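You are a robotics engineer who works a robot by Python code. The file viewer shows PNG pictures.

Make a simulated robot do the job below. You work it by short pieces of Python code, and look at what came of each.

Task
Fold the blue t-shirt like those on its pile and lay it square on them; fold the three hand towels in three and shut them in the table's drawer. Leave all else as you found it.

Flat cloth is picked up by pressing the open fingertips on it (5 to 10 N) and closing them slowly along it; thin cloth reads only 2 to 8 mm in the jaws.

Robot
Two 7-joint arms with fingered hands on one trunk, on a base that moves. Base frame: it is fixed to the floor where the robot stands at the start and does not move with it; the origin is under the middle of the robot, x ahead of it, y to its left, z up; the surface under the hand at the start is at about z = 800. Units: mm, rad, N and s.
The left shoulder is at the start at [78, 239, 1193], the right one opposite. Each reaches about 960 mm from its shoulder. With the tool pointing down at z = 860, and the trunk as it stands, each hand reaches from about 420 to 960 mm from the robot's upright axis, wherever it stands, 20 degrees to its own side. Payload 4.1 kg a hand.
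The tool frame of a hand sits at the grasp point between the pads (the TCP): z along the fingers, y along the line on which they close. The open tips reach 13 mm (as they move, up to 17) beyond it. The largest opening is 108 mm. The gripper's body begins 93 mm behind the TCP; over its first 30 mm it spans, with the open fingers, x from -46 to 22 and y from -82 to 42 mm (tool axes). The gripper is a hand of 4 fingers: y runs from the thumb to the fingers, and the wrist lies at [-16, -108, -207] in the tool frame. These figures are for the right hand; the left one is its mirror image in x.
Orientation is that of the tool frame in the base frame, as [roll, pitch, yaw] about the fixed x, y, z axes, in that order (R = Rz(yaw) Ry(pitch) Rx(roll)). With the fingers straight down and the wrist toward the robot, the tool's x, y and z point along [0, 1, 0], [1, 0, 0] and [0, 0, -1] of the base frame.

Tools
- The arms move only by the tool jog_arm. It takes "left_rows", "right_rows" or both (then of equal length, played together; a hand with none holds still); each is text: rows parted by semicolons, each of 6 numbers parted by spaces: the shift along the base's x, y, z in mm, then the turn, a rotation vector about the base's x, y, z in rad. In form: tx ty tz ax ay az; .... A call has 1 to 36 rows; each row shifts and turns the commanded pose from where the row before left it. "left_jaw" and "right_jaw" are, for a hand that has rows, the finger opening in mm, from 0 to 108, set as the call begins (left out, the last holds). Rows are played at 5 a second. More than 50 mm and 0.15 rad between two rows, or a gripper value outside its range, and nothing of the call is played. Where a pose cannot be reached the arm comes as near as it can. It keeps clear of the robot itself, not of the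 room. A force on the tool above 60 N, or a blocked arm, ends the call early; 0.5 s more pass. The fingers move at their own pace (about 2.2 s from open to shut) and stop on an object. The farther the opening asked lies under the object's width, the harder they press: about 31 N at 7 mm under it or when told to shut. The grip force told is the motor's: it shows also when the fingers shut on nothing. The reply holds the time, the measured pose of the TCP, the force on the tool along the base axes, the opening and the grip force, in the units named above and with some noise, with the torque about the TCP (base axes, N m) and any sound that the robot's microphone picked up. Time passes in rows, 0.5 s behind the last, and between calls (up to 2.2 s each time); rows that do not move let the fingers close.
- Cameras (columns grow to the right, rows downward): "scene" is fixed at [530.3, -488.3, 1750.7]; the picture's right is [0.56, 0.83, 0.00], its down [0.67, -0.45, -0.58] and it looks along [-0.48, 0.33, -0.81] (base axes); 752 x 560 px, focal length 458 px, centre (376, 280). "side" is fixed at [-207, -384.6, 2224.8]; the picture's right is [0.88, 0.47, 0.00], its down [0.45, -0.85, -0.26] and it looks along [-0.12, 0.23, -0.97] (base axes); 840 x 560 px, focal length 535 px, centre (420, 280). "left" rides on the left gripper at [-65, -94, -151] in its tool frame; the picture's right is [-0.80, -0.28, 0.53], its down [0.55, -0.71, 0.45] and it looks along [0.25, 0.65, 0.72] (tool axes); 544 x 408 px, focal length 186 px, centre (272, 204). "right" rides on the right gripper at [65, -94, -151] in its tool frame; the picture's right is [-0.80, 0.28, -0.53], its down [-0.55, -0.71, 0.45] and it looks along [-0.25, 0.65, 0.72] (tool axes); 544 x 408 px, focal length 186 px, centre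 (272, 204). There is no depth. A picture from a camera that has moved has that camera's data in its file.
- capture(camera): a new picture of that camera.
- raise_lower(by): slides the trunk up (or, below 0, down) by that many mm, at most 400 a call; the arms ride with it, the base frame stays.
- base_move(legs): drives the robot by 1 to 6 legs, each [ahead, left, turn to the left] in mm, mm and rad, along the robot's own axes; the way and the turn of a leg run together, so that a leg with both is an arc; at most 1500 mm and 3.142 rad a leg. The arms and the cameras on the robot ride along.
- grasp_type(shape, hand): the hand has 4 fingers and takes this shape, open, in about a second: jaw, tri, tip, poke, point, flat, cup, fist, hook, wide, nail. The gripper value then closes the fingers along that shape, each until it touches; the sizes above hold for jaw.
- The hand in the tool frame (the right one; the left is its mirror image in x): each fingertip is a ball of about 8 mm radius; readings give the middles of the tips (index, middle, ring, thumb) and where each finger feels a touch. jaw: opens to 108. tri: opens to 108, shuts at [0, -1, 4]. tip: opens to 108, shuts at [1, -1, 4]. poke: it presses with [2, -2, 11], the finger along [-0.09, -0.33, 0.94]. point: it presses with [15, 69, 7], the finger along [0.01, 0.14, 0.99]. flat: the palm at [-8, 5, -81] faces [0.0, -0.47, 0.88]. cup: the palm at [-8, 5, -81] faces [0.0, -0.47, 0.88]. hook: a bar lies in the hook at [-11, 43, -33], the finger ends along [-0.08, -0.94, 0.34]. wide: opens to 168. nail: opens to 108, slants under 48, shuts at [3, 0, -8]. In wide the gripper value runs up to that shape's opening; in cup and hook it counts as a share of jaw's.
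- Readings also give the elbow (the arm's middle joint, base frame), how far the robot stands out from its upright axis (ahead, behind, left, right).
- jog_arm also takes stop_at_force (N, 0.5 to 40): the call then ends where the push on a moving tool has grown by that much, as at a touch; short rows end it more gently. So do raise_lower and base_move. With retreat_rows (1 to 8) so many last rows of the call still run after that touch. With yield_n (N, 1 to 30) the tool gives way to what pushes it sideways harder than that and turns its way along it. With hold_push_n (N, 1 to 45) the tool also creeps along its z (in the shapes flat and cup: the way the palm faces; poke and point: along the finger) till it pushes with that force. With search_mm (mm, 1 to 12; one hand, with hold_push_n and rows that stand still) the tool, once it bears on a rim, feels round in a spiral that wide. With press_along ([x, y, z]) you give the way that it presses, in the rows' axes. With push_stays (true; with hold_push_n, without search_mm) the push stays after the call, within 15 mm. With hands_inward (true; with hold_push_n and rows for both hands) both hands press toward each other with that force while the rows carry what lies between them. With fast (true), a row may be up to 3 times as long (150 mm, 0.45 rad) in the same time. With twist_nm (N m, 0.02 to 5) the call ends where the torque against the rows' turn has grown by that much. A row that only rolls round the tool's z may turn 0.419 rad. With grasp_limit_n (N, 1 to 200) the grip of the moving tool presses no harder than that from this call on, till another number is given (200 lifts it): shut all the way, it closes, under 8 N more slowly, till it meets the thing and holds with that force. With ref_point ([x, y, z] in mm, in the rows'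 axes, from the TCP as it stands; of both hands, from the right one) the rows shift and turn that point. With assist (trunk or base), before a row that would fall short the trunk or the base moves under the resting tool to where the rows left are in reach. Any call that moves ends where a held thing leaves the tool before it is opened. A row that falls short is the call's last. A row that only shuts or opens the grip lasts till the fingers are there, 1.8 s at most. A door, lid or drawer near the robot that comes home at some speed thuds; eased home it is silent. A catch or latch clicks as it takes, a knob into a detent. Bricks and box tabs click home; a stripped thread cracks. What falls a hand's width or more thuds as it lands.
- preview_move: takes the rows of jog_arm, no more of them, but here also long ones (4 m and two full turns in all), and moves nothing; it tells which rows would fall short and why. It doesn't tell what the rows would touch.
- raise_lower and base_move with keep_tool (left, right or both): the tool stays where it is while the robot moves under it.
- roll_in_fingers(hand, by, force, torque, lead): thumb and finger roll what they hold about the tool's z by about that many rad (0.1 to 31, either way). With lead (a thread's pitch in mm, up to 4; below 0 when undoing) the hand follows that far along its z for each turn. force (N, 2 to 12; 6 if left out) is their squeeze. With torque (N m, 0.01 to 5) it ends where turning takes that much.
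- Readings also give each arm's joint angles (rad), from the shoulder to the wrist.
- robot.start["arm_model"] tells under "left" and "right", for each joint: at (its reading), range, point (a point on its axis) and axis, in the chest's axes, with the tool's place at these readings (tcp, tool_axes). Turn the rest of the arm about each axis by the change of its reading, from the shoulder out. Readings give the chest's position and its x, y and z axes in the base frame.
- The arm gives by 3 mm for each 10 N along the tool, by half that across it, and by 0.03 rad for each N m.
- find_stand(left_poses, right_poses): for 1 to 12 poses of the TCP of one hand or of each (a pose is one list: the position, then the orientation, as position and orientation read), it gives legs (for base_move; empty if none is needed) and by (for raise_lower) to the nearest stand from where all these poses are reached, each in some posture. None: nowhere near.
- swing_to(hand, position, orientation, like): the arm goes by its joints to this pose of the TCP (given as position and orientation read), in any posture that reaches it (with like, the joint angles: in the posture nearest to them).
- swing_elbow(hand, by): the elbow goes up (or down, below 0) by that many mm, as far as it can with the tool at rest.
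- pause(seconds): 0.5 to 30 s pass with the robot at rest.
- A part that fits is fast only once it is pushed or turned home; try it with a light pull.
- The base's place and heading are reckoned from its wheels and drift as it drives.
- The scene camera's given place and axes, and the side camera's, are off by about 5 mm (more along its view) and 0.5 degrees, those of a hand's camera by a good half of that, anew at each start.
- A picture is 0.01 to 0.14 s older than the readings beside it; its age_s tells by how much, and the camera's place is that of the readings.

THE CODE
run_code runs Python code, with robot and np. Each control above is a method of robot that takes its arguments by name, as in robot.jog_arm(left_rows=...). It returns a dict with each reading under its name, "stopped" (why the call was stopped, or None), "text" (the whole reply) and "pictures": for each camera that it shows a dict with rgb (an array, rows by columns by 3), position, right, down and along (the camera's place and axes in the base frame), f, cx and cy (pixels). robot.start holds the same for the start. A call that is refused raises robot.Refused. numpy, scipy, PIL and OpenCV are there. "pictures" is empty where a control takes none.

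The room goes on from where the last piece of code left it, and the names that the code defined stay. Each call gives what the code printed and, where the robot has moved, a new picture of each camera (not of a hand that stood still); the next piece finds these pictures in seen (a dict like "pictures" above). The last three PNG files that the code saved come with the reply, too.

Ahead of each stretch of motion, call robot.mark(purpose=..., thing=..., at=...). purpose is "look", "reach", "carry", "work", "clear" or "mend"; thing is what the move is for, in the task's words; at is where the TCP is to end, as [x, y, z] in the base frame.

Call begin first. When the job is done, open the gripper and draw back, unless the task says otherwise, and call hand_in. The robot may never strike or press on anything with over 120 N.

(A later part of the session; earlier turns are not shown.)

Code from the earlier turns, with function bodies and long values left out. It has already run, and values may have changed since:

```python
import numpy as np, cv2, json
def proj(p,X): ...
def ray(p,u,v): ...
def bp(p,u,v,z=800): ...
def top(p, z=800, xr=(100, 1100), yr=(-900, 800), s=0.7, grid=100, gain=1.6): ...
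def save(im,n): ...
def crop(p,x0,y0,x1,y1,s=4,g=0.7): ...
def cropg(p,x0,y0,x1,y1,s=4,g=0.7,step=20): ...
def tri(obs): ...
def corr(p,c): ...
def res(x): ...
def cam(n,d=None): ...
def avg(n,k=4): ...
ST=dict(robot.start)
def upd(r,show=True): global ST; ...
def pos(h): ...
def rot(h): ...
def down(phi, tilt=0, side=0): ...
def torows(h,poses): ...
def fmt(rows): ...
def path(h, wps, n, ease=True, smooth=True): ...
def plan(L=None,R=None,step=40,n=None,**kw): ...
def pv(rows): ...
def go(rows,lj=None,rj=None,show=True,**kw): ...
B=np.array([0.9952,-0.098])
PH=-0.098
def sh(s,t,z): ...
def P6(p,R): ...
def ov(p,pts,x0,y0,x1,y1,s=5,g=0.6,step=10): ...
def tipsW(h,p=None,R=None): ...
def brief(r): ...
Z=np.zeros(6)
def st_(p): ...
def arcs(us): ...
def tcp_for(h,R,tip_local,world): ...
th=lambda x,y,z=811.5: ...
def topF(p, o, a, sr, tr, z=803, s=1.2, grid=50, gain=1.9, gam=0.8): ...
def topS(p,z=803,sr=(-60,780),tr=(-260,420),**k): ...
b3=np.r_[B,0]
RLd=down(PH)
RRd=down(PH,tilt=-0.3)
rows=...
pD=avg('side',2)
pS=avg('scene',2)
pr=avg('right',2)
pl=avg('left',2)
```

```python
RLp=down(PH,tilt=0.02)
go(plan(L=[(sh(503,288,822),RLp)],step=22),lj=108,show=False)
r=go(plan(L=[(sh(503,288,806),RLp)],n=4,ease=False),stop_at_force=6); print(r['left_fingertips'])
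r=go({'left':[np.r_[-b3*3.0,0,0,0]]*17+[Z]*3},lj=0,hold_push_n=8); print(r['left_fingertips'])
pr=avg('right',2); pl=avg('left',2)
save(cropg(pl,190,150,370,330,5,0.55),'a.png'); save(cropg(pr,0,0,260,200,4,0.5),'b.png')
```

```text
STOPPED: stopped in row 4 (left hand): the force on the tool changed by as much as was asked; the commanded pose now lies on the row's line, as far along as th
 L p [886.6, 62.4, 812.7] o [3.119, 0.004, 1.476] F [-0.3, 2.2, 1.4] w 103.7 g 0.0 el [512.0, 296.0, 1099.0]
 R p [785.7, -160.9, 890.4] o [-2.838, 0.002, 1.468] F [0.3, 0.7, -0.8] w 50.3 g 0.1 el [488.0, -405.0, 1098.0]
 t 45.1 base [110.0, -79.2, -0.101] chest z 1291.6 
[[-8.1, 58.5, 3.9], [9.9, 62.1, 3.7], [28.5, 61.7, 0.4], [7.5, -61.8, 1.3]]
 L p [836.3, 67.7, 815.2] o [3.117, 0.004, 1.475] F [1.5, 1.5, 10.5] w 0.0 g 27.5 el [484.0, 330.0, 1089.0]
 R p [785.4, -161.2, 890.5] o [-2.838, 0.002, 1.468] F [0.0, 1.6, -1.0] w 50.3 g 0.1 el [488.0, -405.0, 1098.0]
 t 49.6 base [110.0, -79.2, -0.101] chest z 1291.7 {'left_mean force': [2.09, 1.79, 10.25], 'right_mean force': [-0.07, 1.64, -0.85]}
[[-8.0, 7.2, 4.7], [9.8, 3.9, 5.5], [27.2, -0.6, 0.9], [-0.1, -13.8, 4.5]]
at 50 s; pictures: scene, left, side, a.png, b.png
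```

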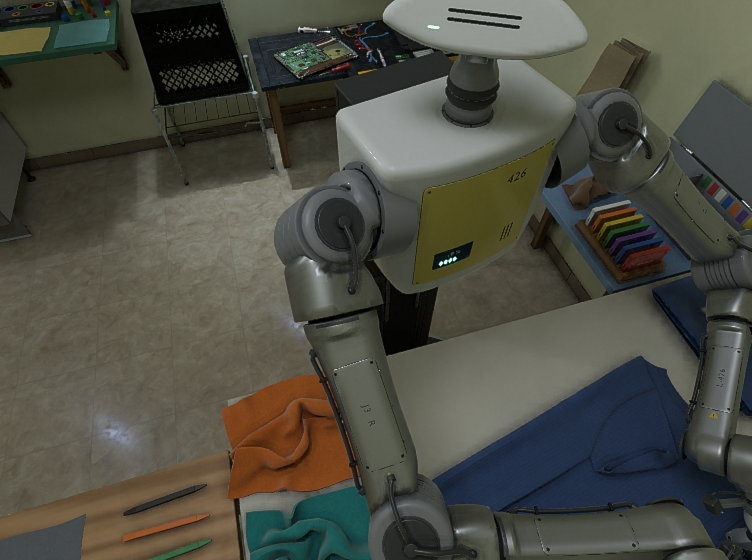

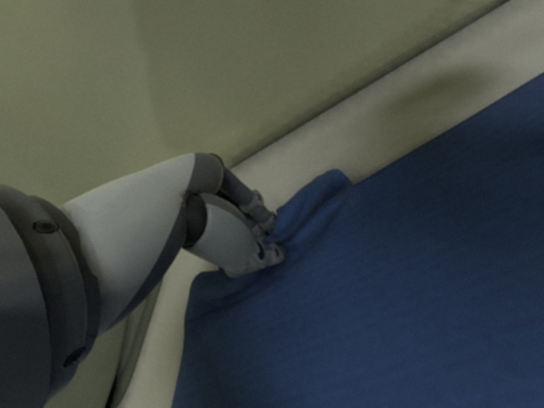

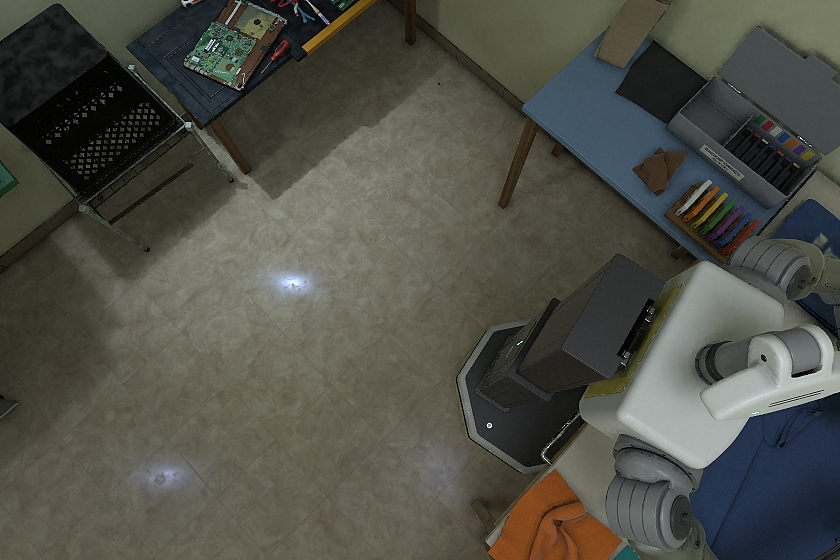

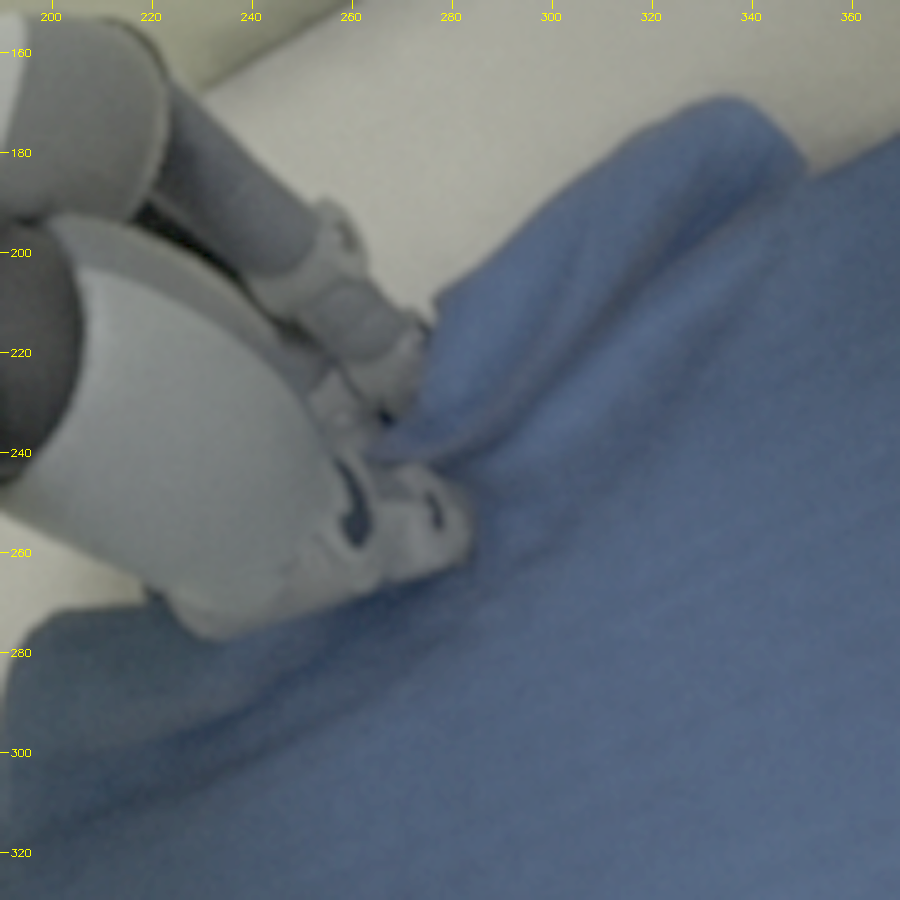

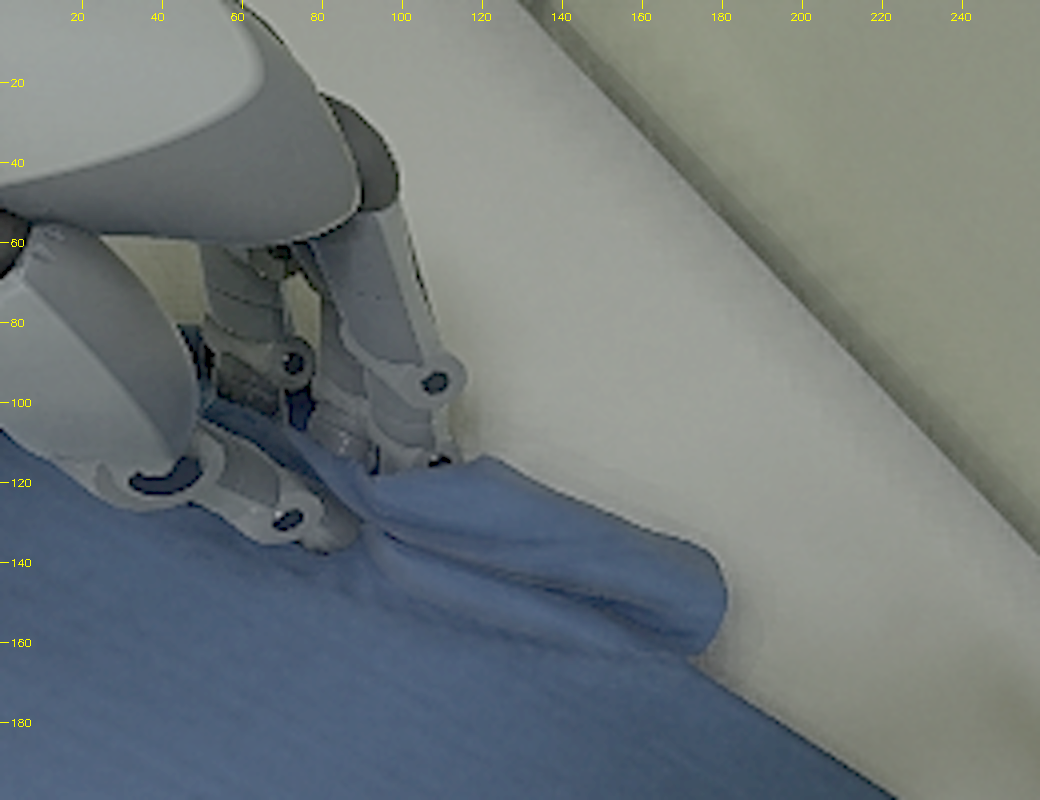

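```python
robot.mark(purpose='work',thing='blue t-shirt, fold far side in',at=sh(503,180,893).tolist())
r=go(plan(L=[(sh(503,226,848),None),(sh(503,180,893),down(PH,tilt=0.15))],step=16))
pr=avg('right',2); pl=avg('left',2)
save(cropg(pr,0,0,400,408,2,0.5),'a.png'); save(cropg(pl,150,0,544,408,2,0.55),'b.png')
```

```text
L p [776.2, 74.8, 888.1] o [2.997, -0.002, 1.475] F [0.6, 1.7, -0.8] w 0.0 g 30.9 el [449.0, 384.0, 1101.0]
 R p [785.7, -160.9, 890.3] o [-2.838, 0.002, 1.468] F [0.4, 1.5, -1.0] w 50.3 g 0.2 el [488.0, -405.0, 1098.0]
 t 51.8 base [110.0, -79.2, -0.101] chest z 1291.8
at 52 s; pictures: scene, left, side, a.png, b.png
```

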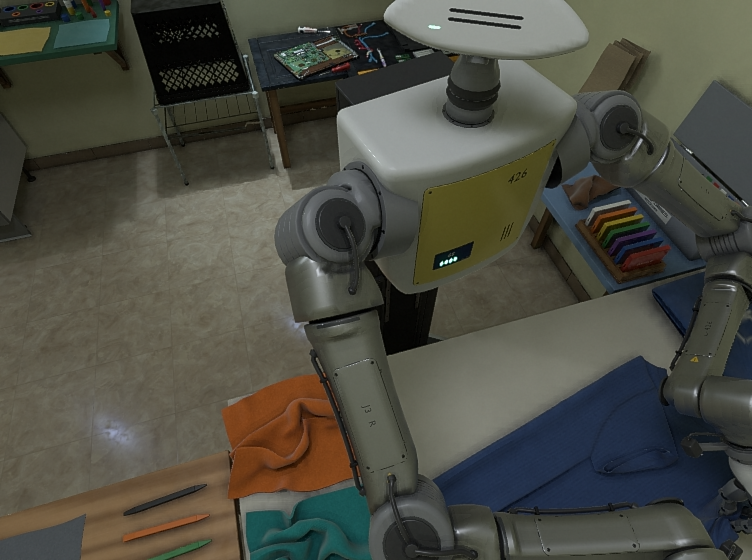

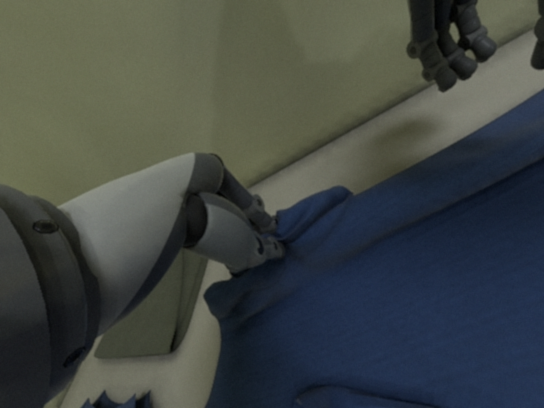

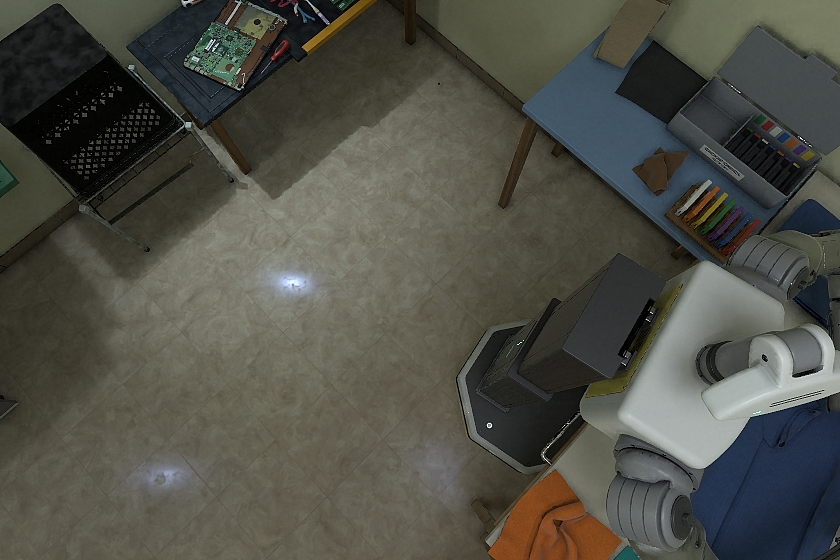

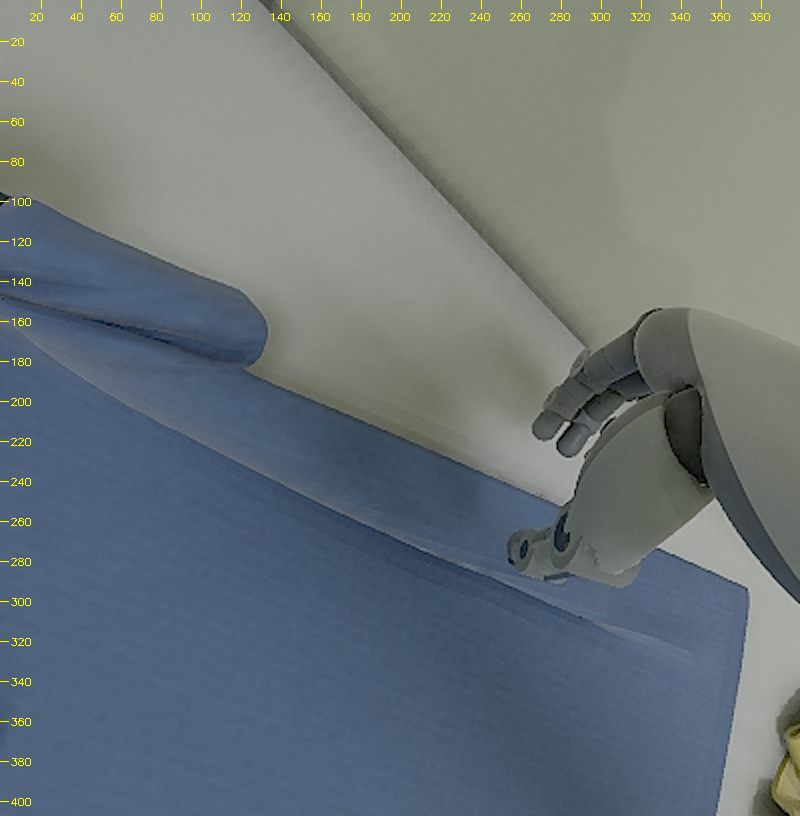

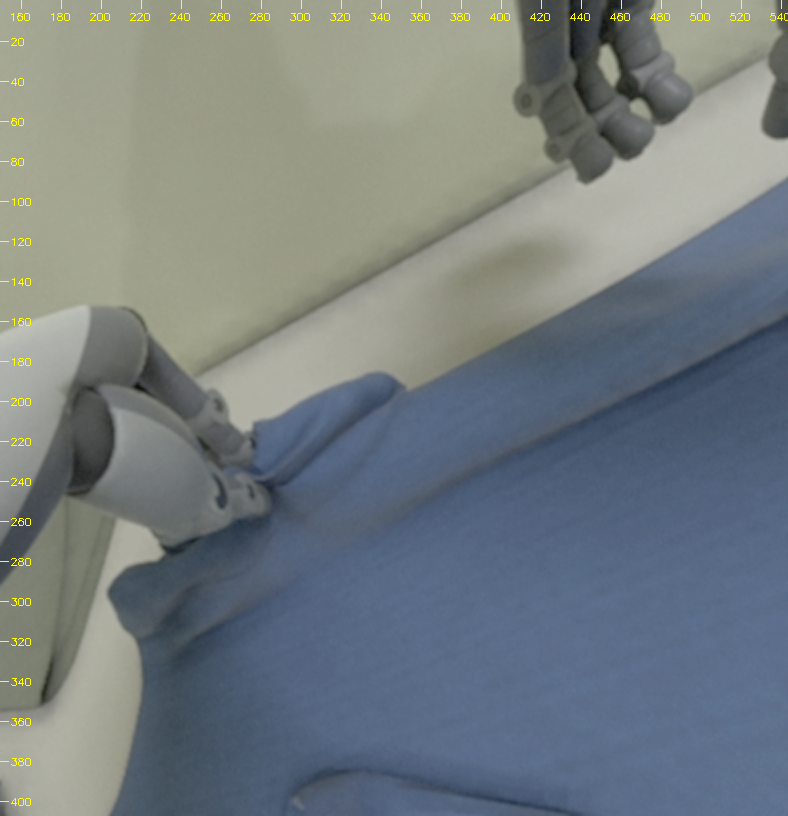

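```python
def curve3d(p1,c1,p2,c2):
    c2=np.array(c2,float); dense=np.concatenate([np.linspace(c2[i],c2[i+1],200) for i in range(len(c2)-1)])
    out=[]
    for u,v in c1:
        o,d=ray(p1,u,v); ks=np.linspace(60,800,1500); X=o+ks[:,None]*d; uv,_=proj(p2,X)
        D_=np.linalg.norm(uv[:,None]-dense[None],axis=2).min(1); i=D_.argmin(); out.append((X[i],D_[i]))
    return out
for X,e in curve3d(pr,[(121,184),(160,201),(200,218),(240,235),(280,252),(330,275)],pl,[(345,197),(352,194),(420,161),(480,127),(543,88)]): print(np.round(st_(X)),X[2].round(),e.round(1))
print(st_(bp(pr,374,294,802)))
print('ridge')
for X,e in curve3d(pr,[(60,202),(120,233),(180,263),(240,288)],pl,[(300,275),(350,255),(420,220),(480,190),(543,157)]): print(np.round(st_(X)),X[2].round(),e.round(1))
```

```text
[407. 190.] 873.0 0.2
[378. 195.] 861.0 0.2
[339. 203.] 846.0 0.1
[288. 213.] 831.0 0.1
[222. 224.] 816.0 0.0
[ -9. 278.] 658.0 86.3
(np.float64(6.748570116295771), np.float64(251.72319955667882))
ridge
[445. 155.] 838.0 0.1
[392. 154.] 837.0 0.1
[330. 154.] 833.0 0.2
[245. 158.] 797.0 34.9
at 52 s; pictures: none, as the robot has not moved
```

```python
robot.mark(purpose='reach',thing='blue t-shirt, far hem corner',at=sh(42,175,838).tolist())
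RF=down(PH,tilt=-0.5)
fg=lambda s,t,z=811.5:(tcp_for('right',RF,[-10,50.5,4.2],sh(s,t,z)),RF)
rows=plan(R=[fg(285,255,855),fg(292,250,820)],step=20); pv(rows)
go(rows,rj=85,show=False)
go(plan(R=[fg(295,238),fg(295,205),fg(280,193)],step=18))
pr=avg('right',1); pl=avg('left',1); a=cropg(pr,120,130,380,330,3,0.5); b=cropg(pl,284,60,544,260,3,0.55)
save(np.vstack([a,b]),'a.png'); print(ST['right_fingertips'])
```

```text
6 rows; every row is in reach
right fingertips at the last pose, as now bent (base frame): [[813.0, -123.0, 829.0], [811.0, -141.0, 829.0], [811.0, -159.0, 832.0], [755.0, -129.0, 861.0]]
 L p [776.4, 74.3, 888.1] o [2.999, -0.002, 1.473] F [1.1, 1.4, -0.7] w 0.0 g 31.1 el [449.0, 384.0, 1102.0]
 R p [727.8, -135.6, 838.7] o [-2.644, -0.002, 1.477] F [0.2, 0.3, -0.2] w 86.4 g 0.1 el [475.0, -386.0, 1074.0]
 t 55.2 base [110.0, -79.2, -0.101] chest z 1292.5 
[[9.0, 49.8, 4.4], [-9.4, 49.5, 5.1], [-26.6, 50.9, 1.0], [-5.8, -50.0, 2.8]]
at 55 s; pictures: scene, right, side, a.png
```

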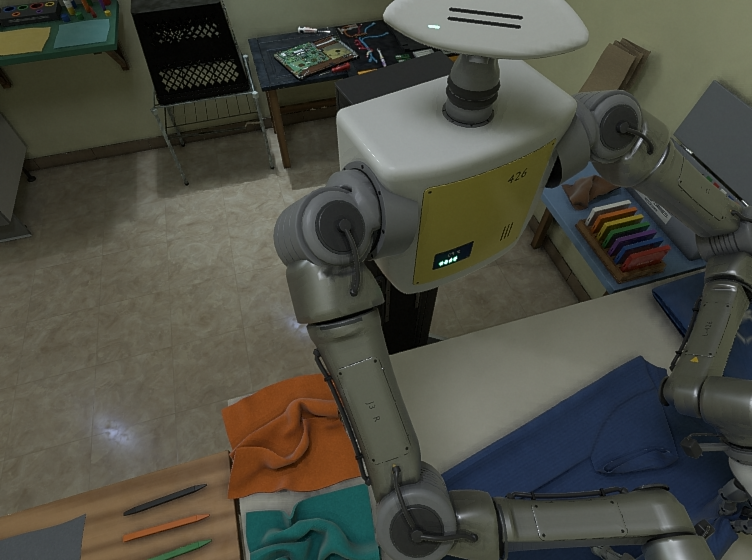

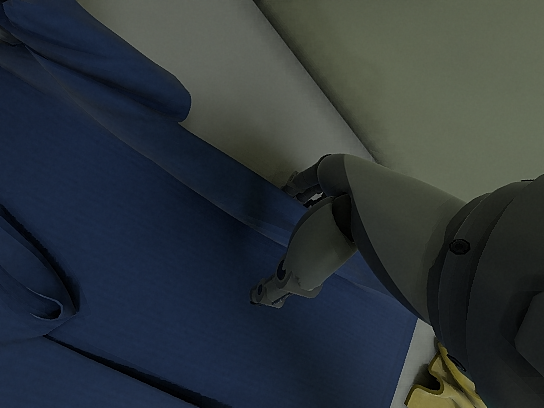

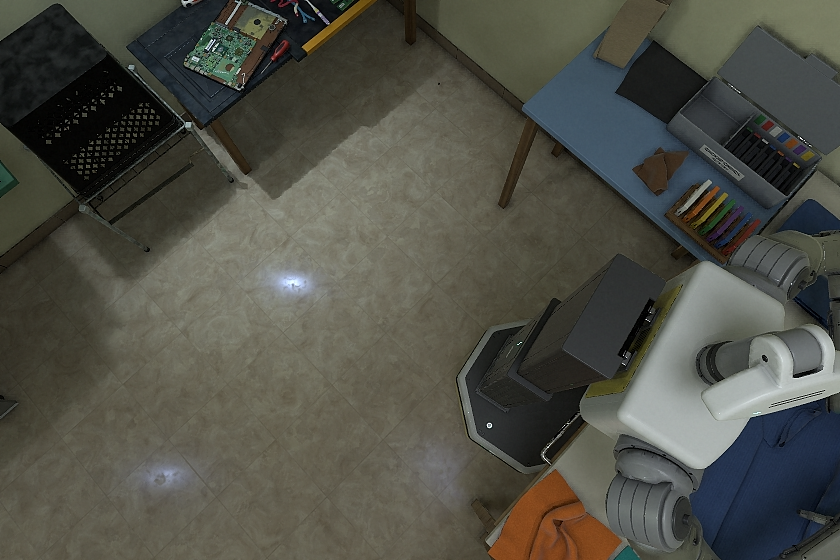

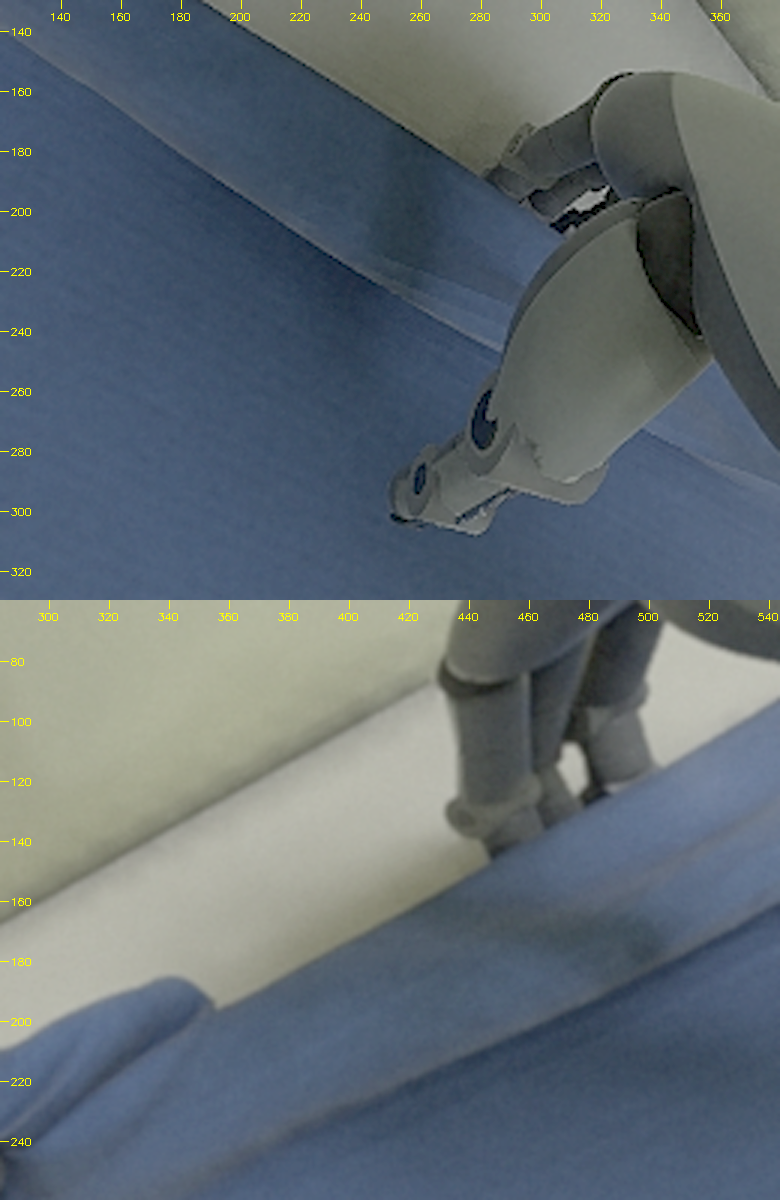

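```python
go(plan(R=[fg(210,197),fg(130,206),fg(75,212),fg(38,214)],step=24))
pr=avg('right',2); pl=avg('left',1); a=cropg(pr,140,130,400,330,3,0.5); b=cropg(pl,284,0,544,200,3,0.55)
save(np.vstack([a,b]),'a.png')
```

```text
L p [776.4, 73.7, 888.2] o [2.999, -0.002, 1.473] F [0.8, 1.5, -0.7] w 0.0 g 30.6 el [449.0, 384.0, 1102.0]
 R p [724.7, -378.9, 840.1] o [-2.639, 0.006, 1.478] F [0.2, 1.0, -0.3] w 86.4 g 0.0 el [413.0, -538.0, 1092.0]
 t 58.7 base [110.0, -79.2, -0.101] chest z 1291.9
at 59 s; pictures: scene, right, side, a.png
```

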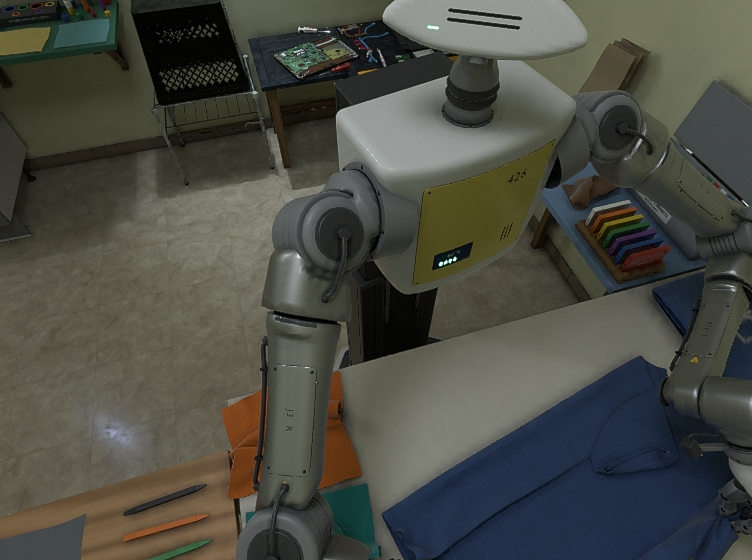

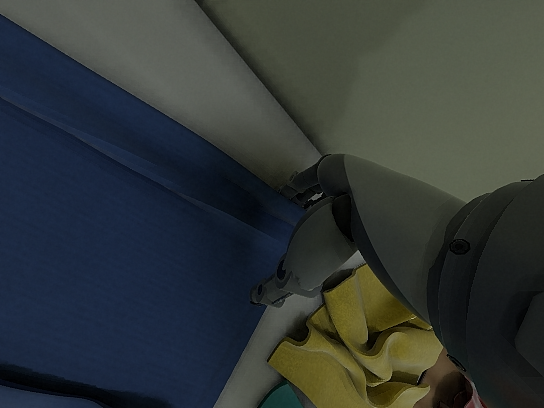

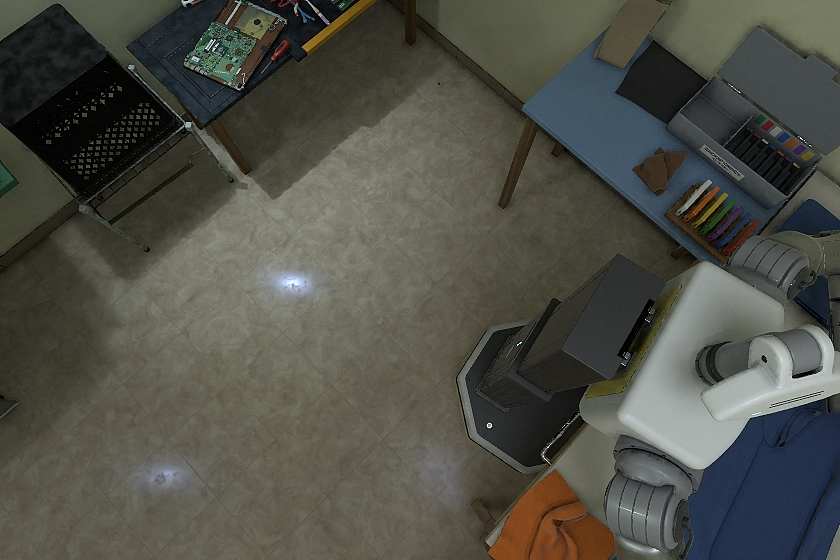

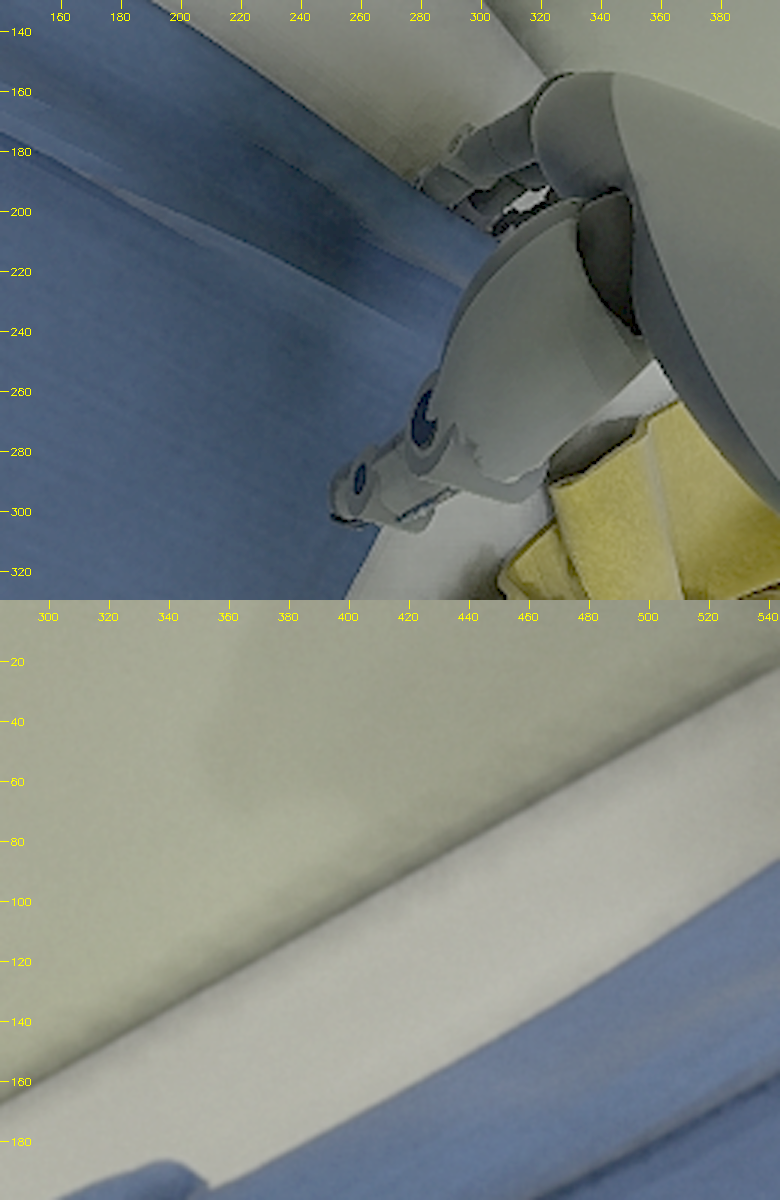

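```python
r=go({'right':[Z]+[np.r_[b3*1.7+[0,0,-0.35],0,0,0]]*14},rj=0)
pr=avg('right',2); save(cropg(pr,160,130,400,330,4,0.5),'a.png'); print(st_(pos('right')))
```

```text
L p [776.4, 73.8, 888.2] o [2.999, -0.002, 1.473] F [1.2, 1.3, 1.2] w 0.0 g 31.2 el [449.0, 384.0, 1102.0]
 R p [748.5, -381.3, 836.0] o [-2.639, 0.006, 1.478] F [-0.3, -1.0, -0.6] w 0.0 g 30.8 el [430.0, -522.0, 1097.0]
 t 64.9 base [110.0, -79.2, -0.101] chest z 1291.9 
(np.float64(47.06903999999999), np.float64(195.3302))
at 65 s; pictures: scene, right, side, a.png
```

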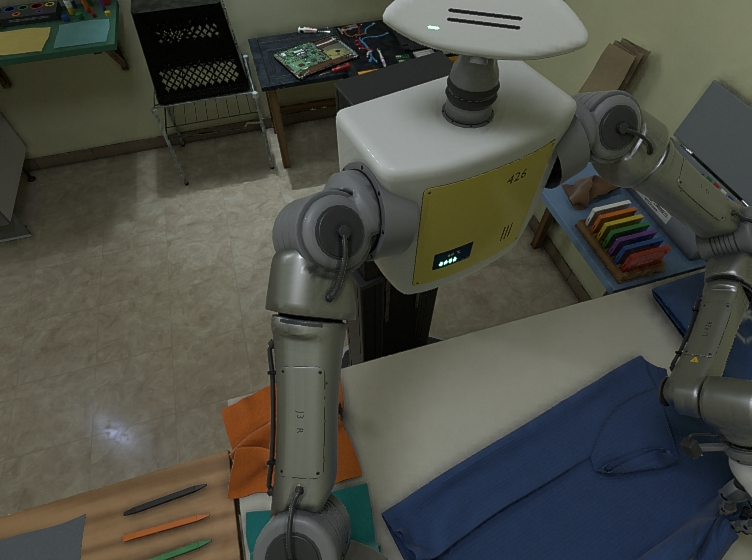

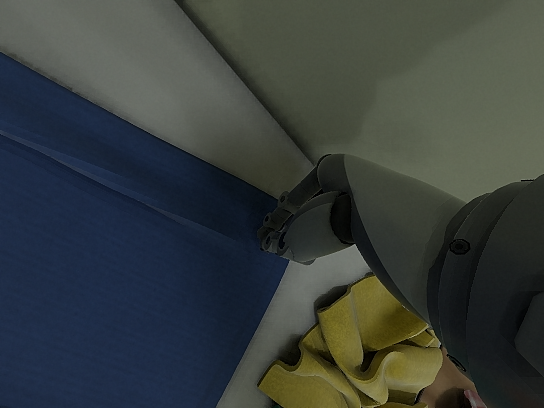

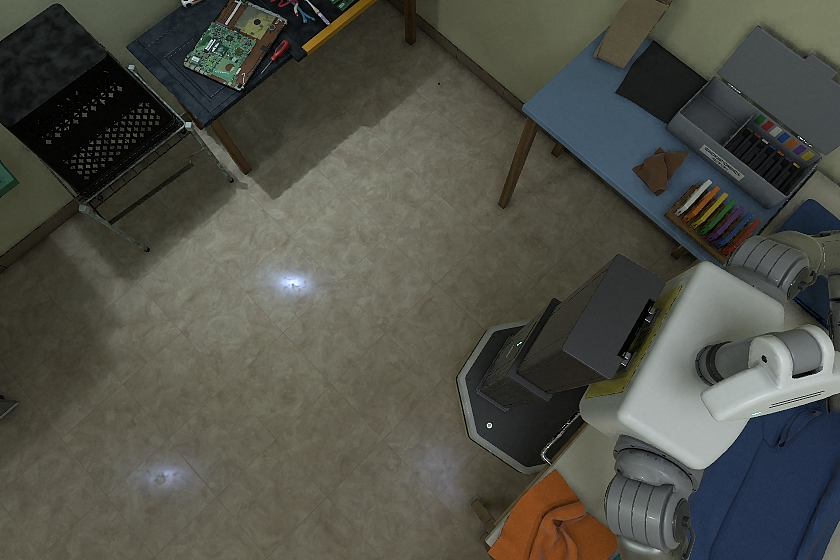

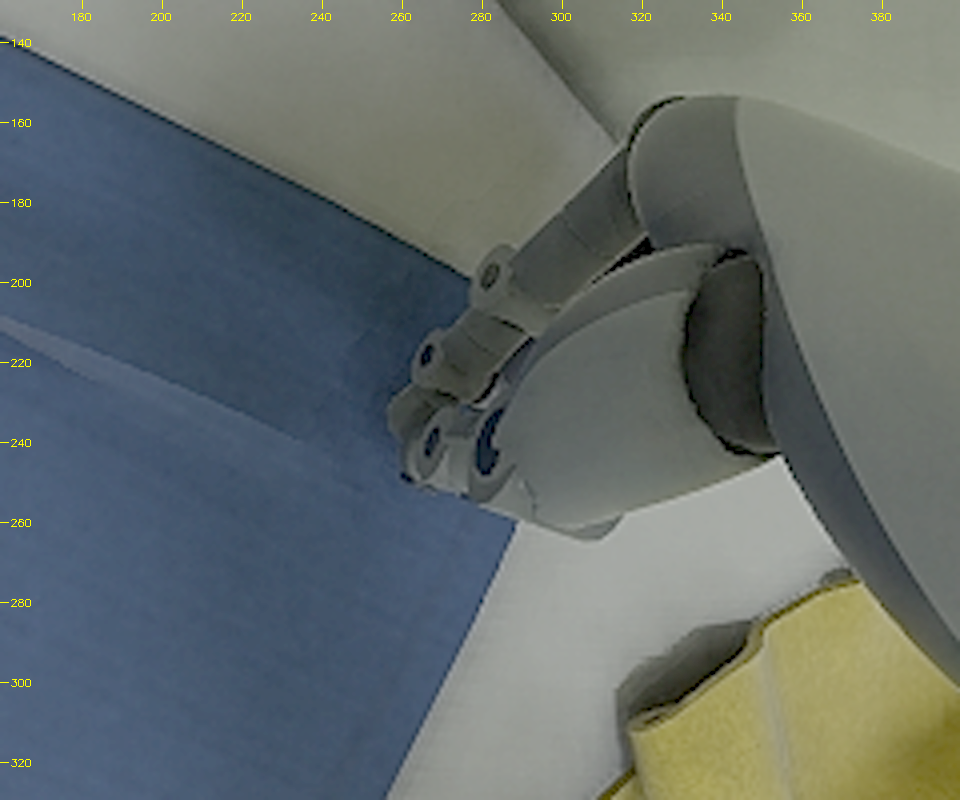

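```python
robot.mark(purpose='mend',thing='blue t-shirt, far hem corner that slipped',at=sh(45,165,835).tolist())
RF=down(PH,tilt=-0.5); RG=down(PH,tilt=-0.62)
fg=lambda s,t,z=811.5,R=RF:(tcp_for('right',R,[-10,38,4.2],sh(s,t,z)),R)
rows=plan(R=[fg(150,240,848),fg(280,250,842),fg(297,246,820)],step=36)
go(rows,rj=62,show=False)
rows=plan(R=[fg(298,236),fg(298,200),fg(280,178,813),fg(230,174,814,RG),fg(160,180,814,RG)],step=22); pv(rows)
go(rows)
pr=avg('right',1); pl=avg('left',1); a=cropg(pr,140,130,400,330,3,0.5); b=cropg(pl,284,0,544,200,3,0.55)
rows=plan(R=[fg(45,192,808,RG)],n=7,ease=False); rows['right']+= [Z]*2
go(rows,rj=0)
pr=avg('right',1); save(np.vstack([a,b,cropg(pr,140,130,400,330,3,0.5)]),'a.png'); print(st_(pos('right')))
```

```text
12 rows; every row is in reach
right fingertips at the last pose, as now bent (base frame): [[747.0, -250.0, 814.0], [744.0, -268.0, 815.0], [745.0, -286.0, 817.0], [683.0, -256.0, 860.0]]
 L p [776.4, 74.1, 888.1] o [2.999, -0.002, 1.473] F [0.8, 2.7, 0.7] w 0.0 g 31.3 el [449.0, 384.0, 1101.0]
 R p [716.2, -255.3, 840.0] o [-2.519, -0.003, 1.469] F [0.4, 0.4, -1.0] w 60.5 g 0.0 el [455.0, -462.0, 1080.0]
 t 70.8 base [110.0, -79.2, -0.101] chest z 1291.3 
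 L p [776.4, 73.8, 888.2] o [2.999, -0.002, 1.473] F [0.8, 1.8, -0.1] w 0.0 g 30.9 el [449.0, 384.0, 1101.0]
 R p [718.1, -370.2, 833.5] o [-2.524, 0.001, 1.471] F [1.1, 0.1, -0.5] w 0.0 g 0.1 el [427.9, -522.0, 1094.0]
 t 73.1 base [110.0, -79.2, -0.101] chest z 1291.1 {'left_mean force': [0.61, 1.8, 0.01], 'right_mean force': [1.03, -0.2, -0.67]}
(np.float64(55.13656000000002), np.float64(163.98832000000002))
at 73 s; pictures: scene, right, side, a.png
```

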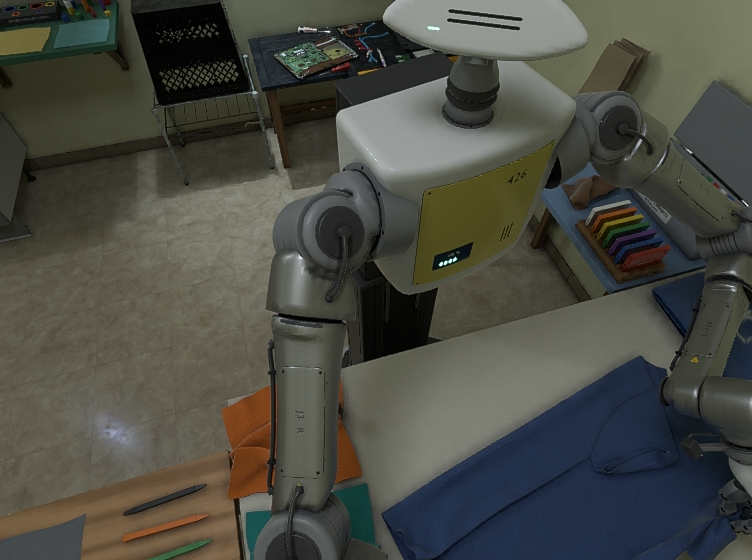

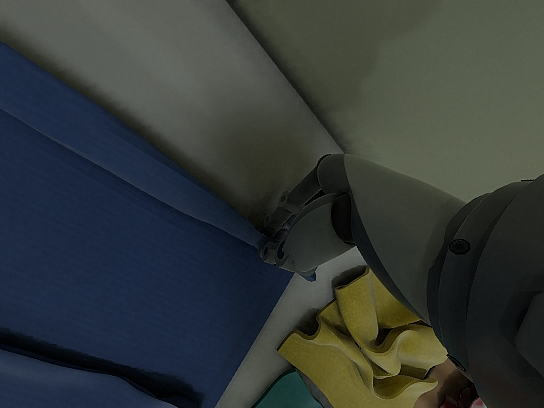

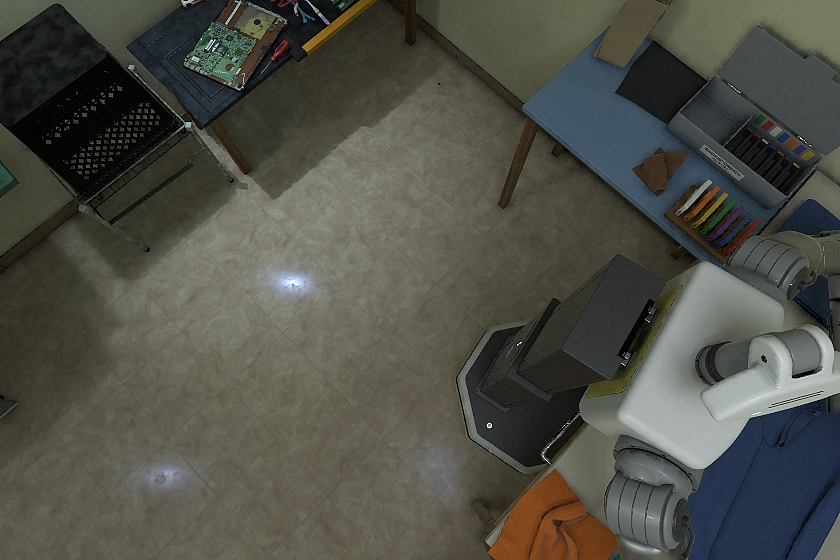

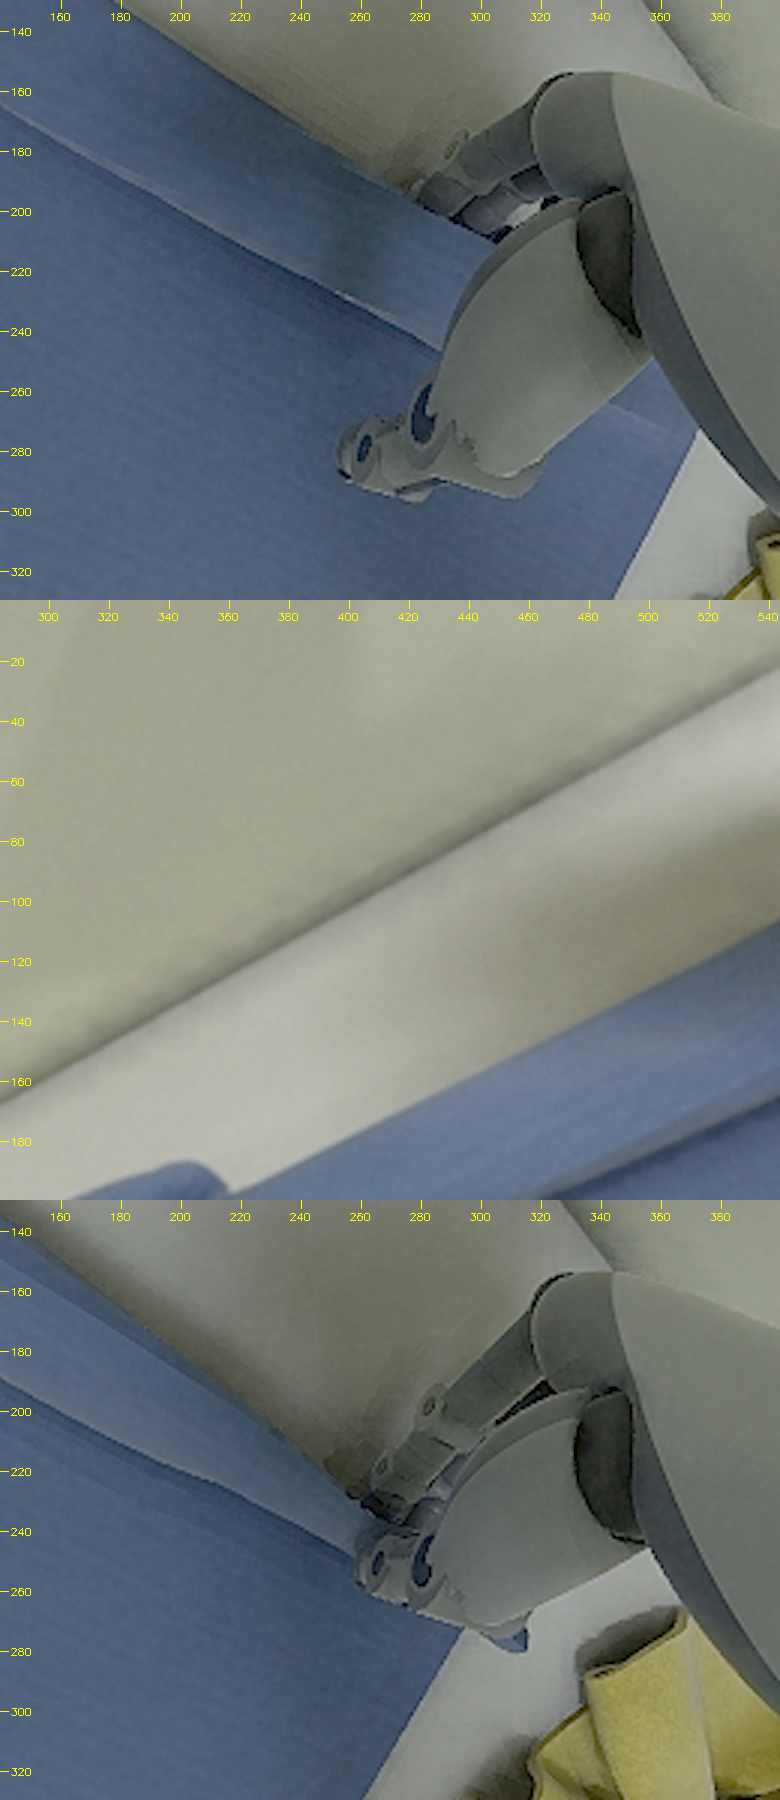

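```python
pr=avg('right',3); pl=avg('left',2); save(cropg(pr,190,170,350,310,6,0.5),'a.png'); save(cropg(pl,150,0,544,408,2,0.55),'b.png')
```

```text
at 74 s; pictures: a.png, b.png
```

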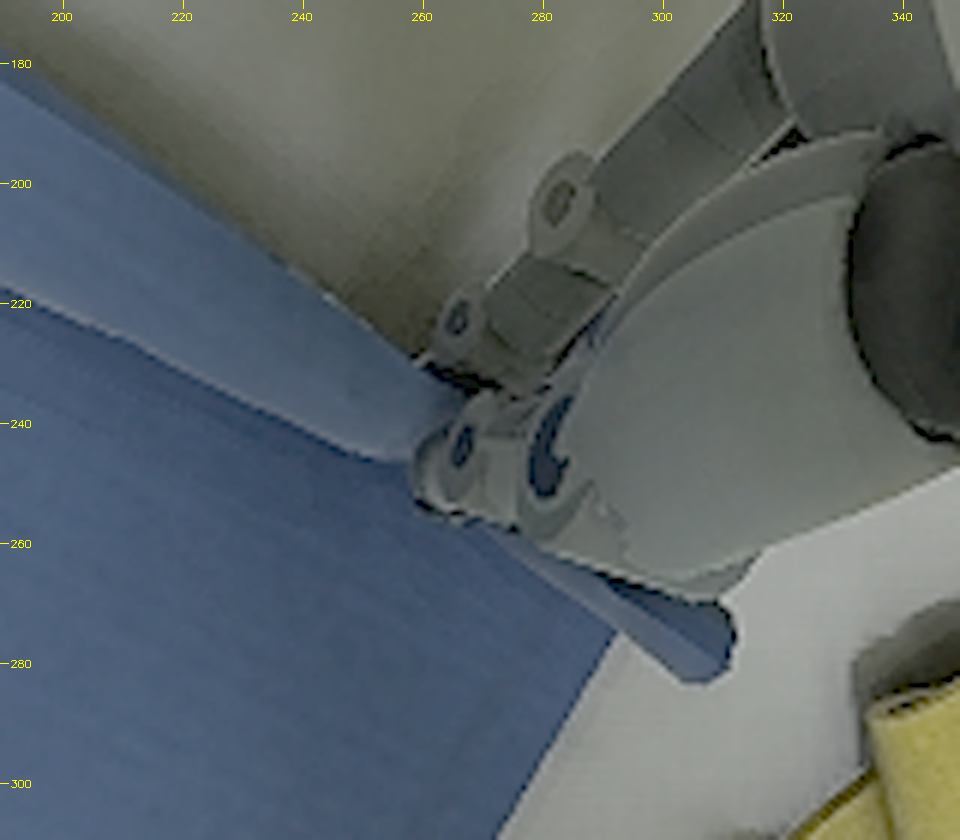

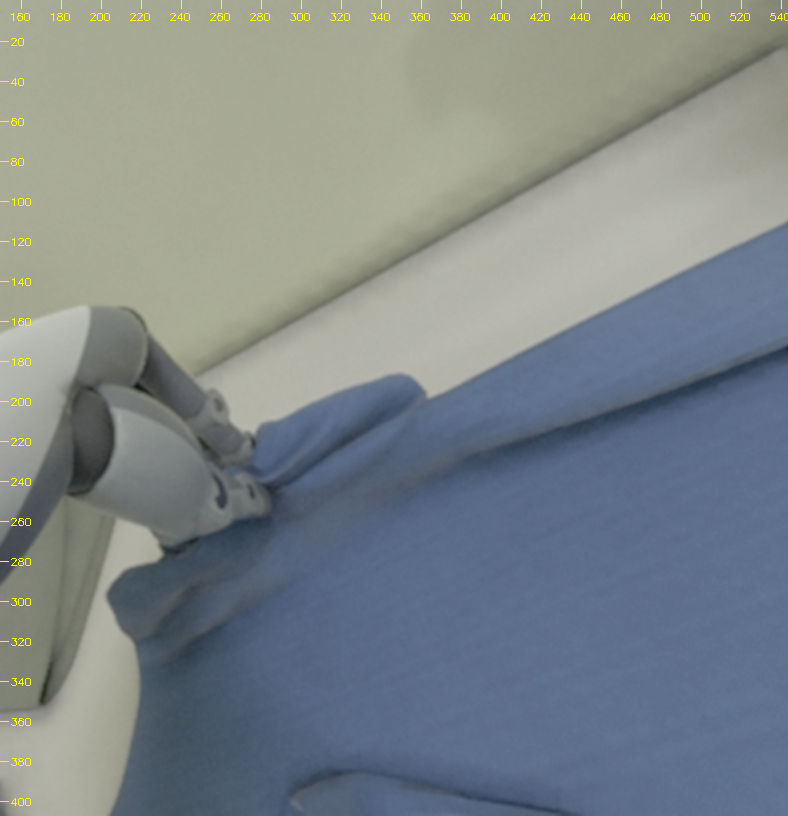

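```python
robot.mark(purpose='work',thing='blue t-shirt, fold far side in',at=sh(503,62,834).tolist())
rows=plan(L=[(sh(503,140,891),down(PH,tilt=0.25)),(sh(503,95,872),down(PH,tilt=0.4)),(sh(503,64,836),down(PH,tilt=0.5))],
          R=[(sh(54,142,864),down(PH,tilt=-0.2)),(sh(52,102,858),down(PH,tilt=0.25)),(sh(50,72,830),down(PH,tilt=0.65))],step=32); pv(rows)
go(rows)
pr=avg('right',2); pl=avg('left',2); pS=avg('scene',2)
save(topS(pr,z=806,gain=2.3,sr=(-60,780),tr=(-150,300)),'a.png'); save(topS(pl,z=806,sr=(-60,780),tr=(-150,300)),'b.png'); save(topS(pS,z=806,tr=(-200,250)),'c.png')
```

```text
14 rows; every row is in reach
left fingertips at the last pose, as now bent (base frame): [[668.0, 75.0, 834.0], [671.0, 92.0, 834.0], [666.0, 113.0, 835.0], [656.0, 86.0, 827.0]]
right fingertips at the last pose, as now bent (base frame): [[631.0, -357.0, 828.0], [628.0, -378.0, 828.0], [623.0, -393.0, 830.0], [622.0, -365.0, 822.0]]
 L p [662.7, 86.0, 836.4] o [2.637, 0.0, 1.475] F [-0.2, 0.7, 0.7] w 0.0 g 30.7 el [314.0, 410.0, 1030.0]
 R p [626.0, -366.3, 830.2] o [2.494, 0.001, 1.47] F [-2.8, 1.4, -1.9] w 0.0 g 30.9 el [134.0, -538.0, 973.0]
 t 78.2 base [110.0, -79.2, -0.101] chest z 1291.7
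at 78 s; pictures: scene, right, left, side, a.png, b.png, c.png
```

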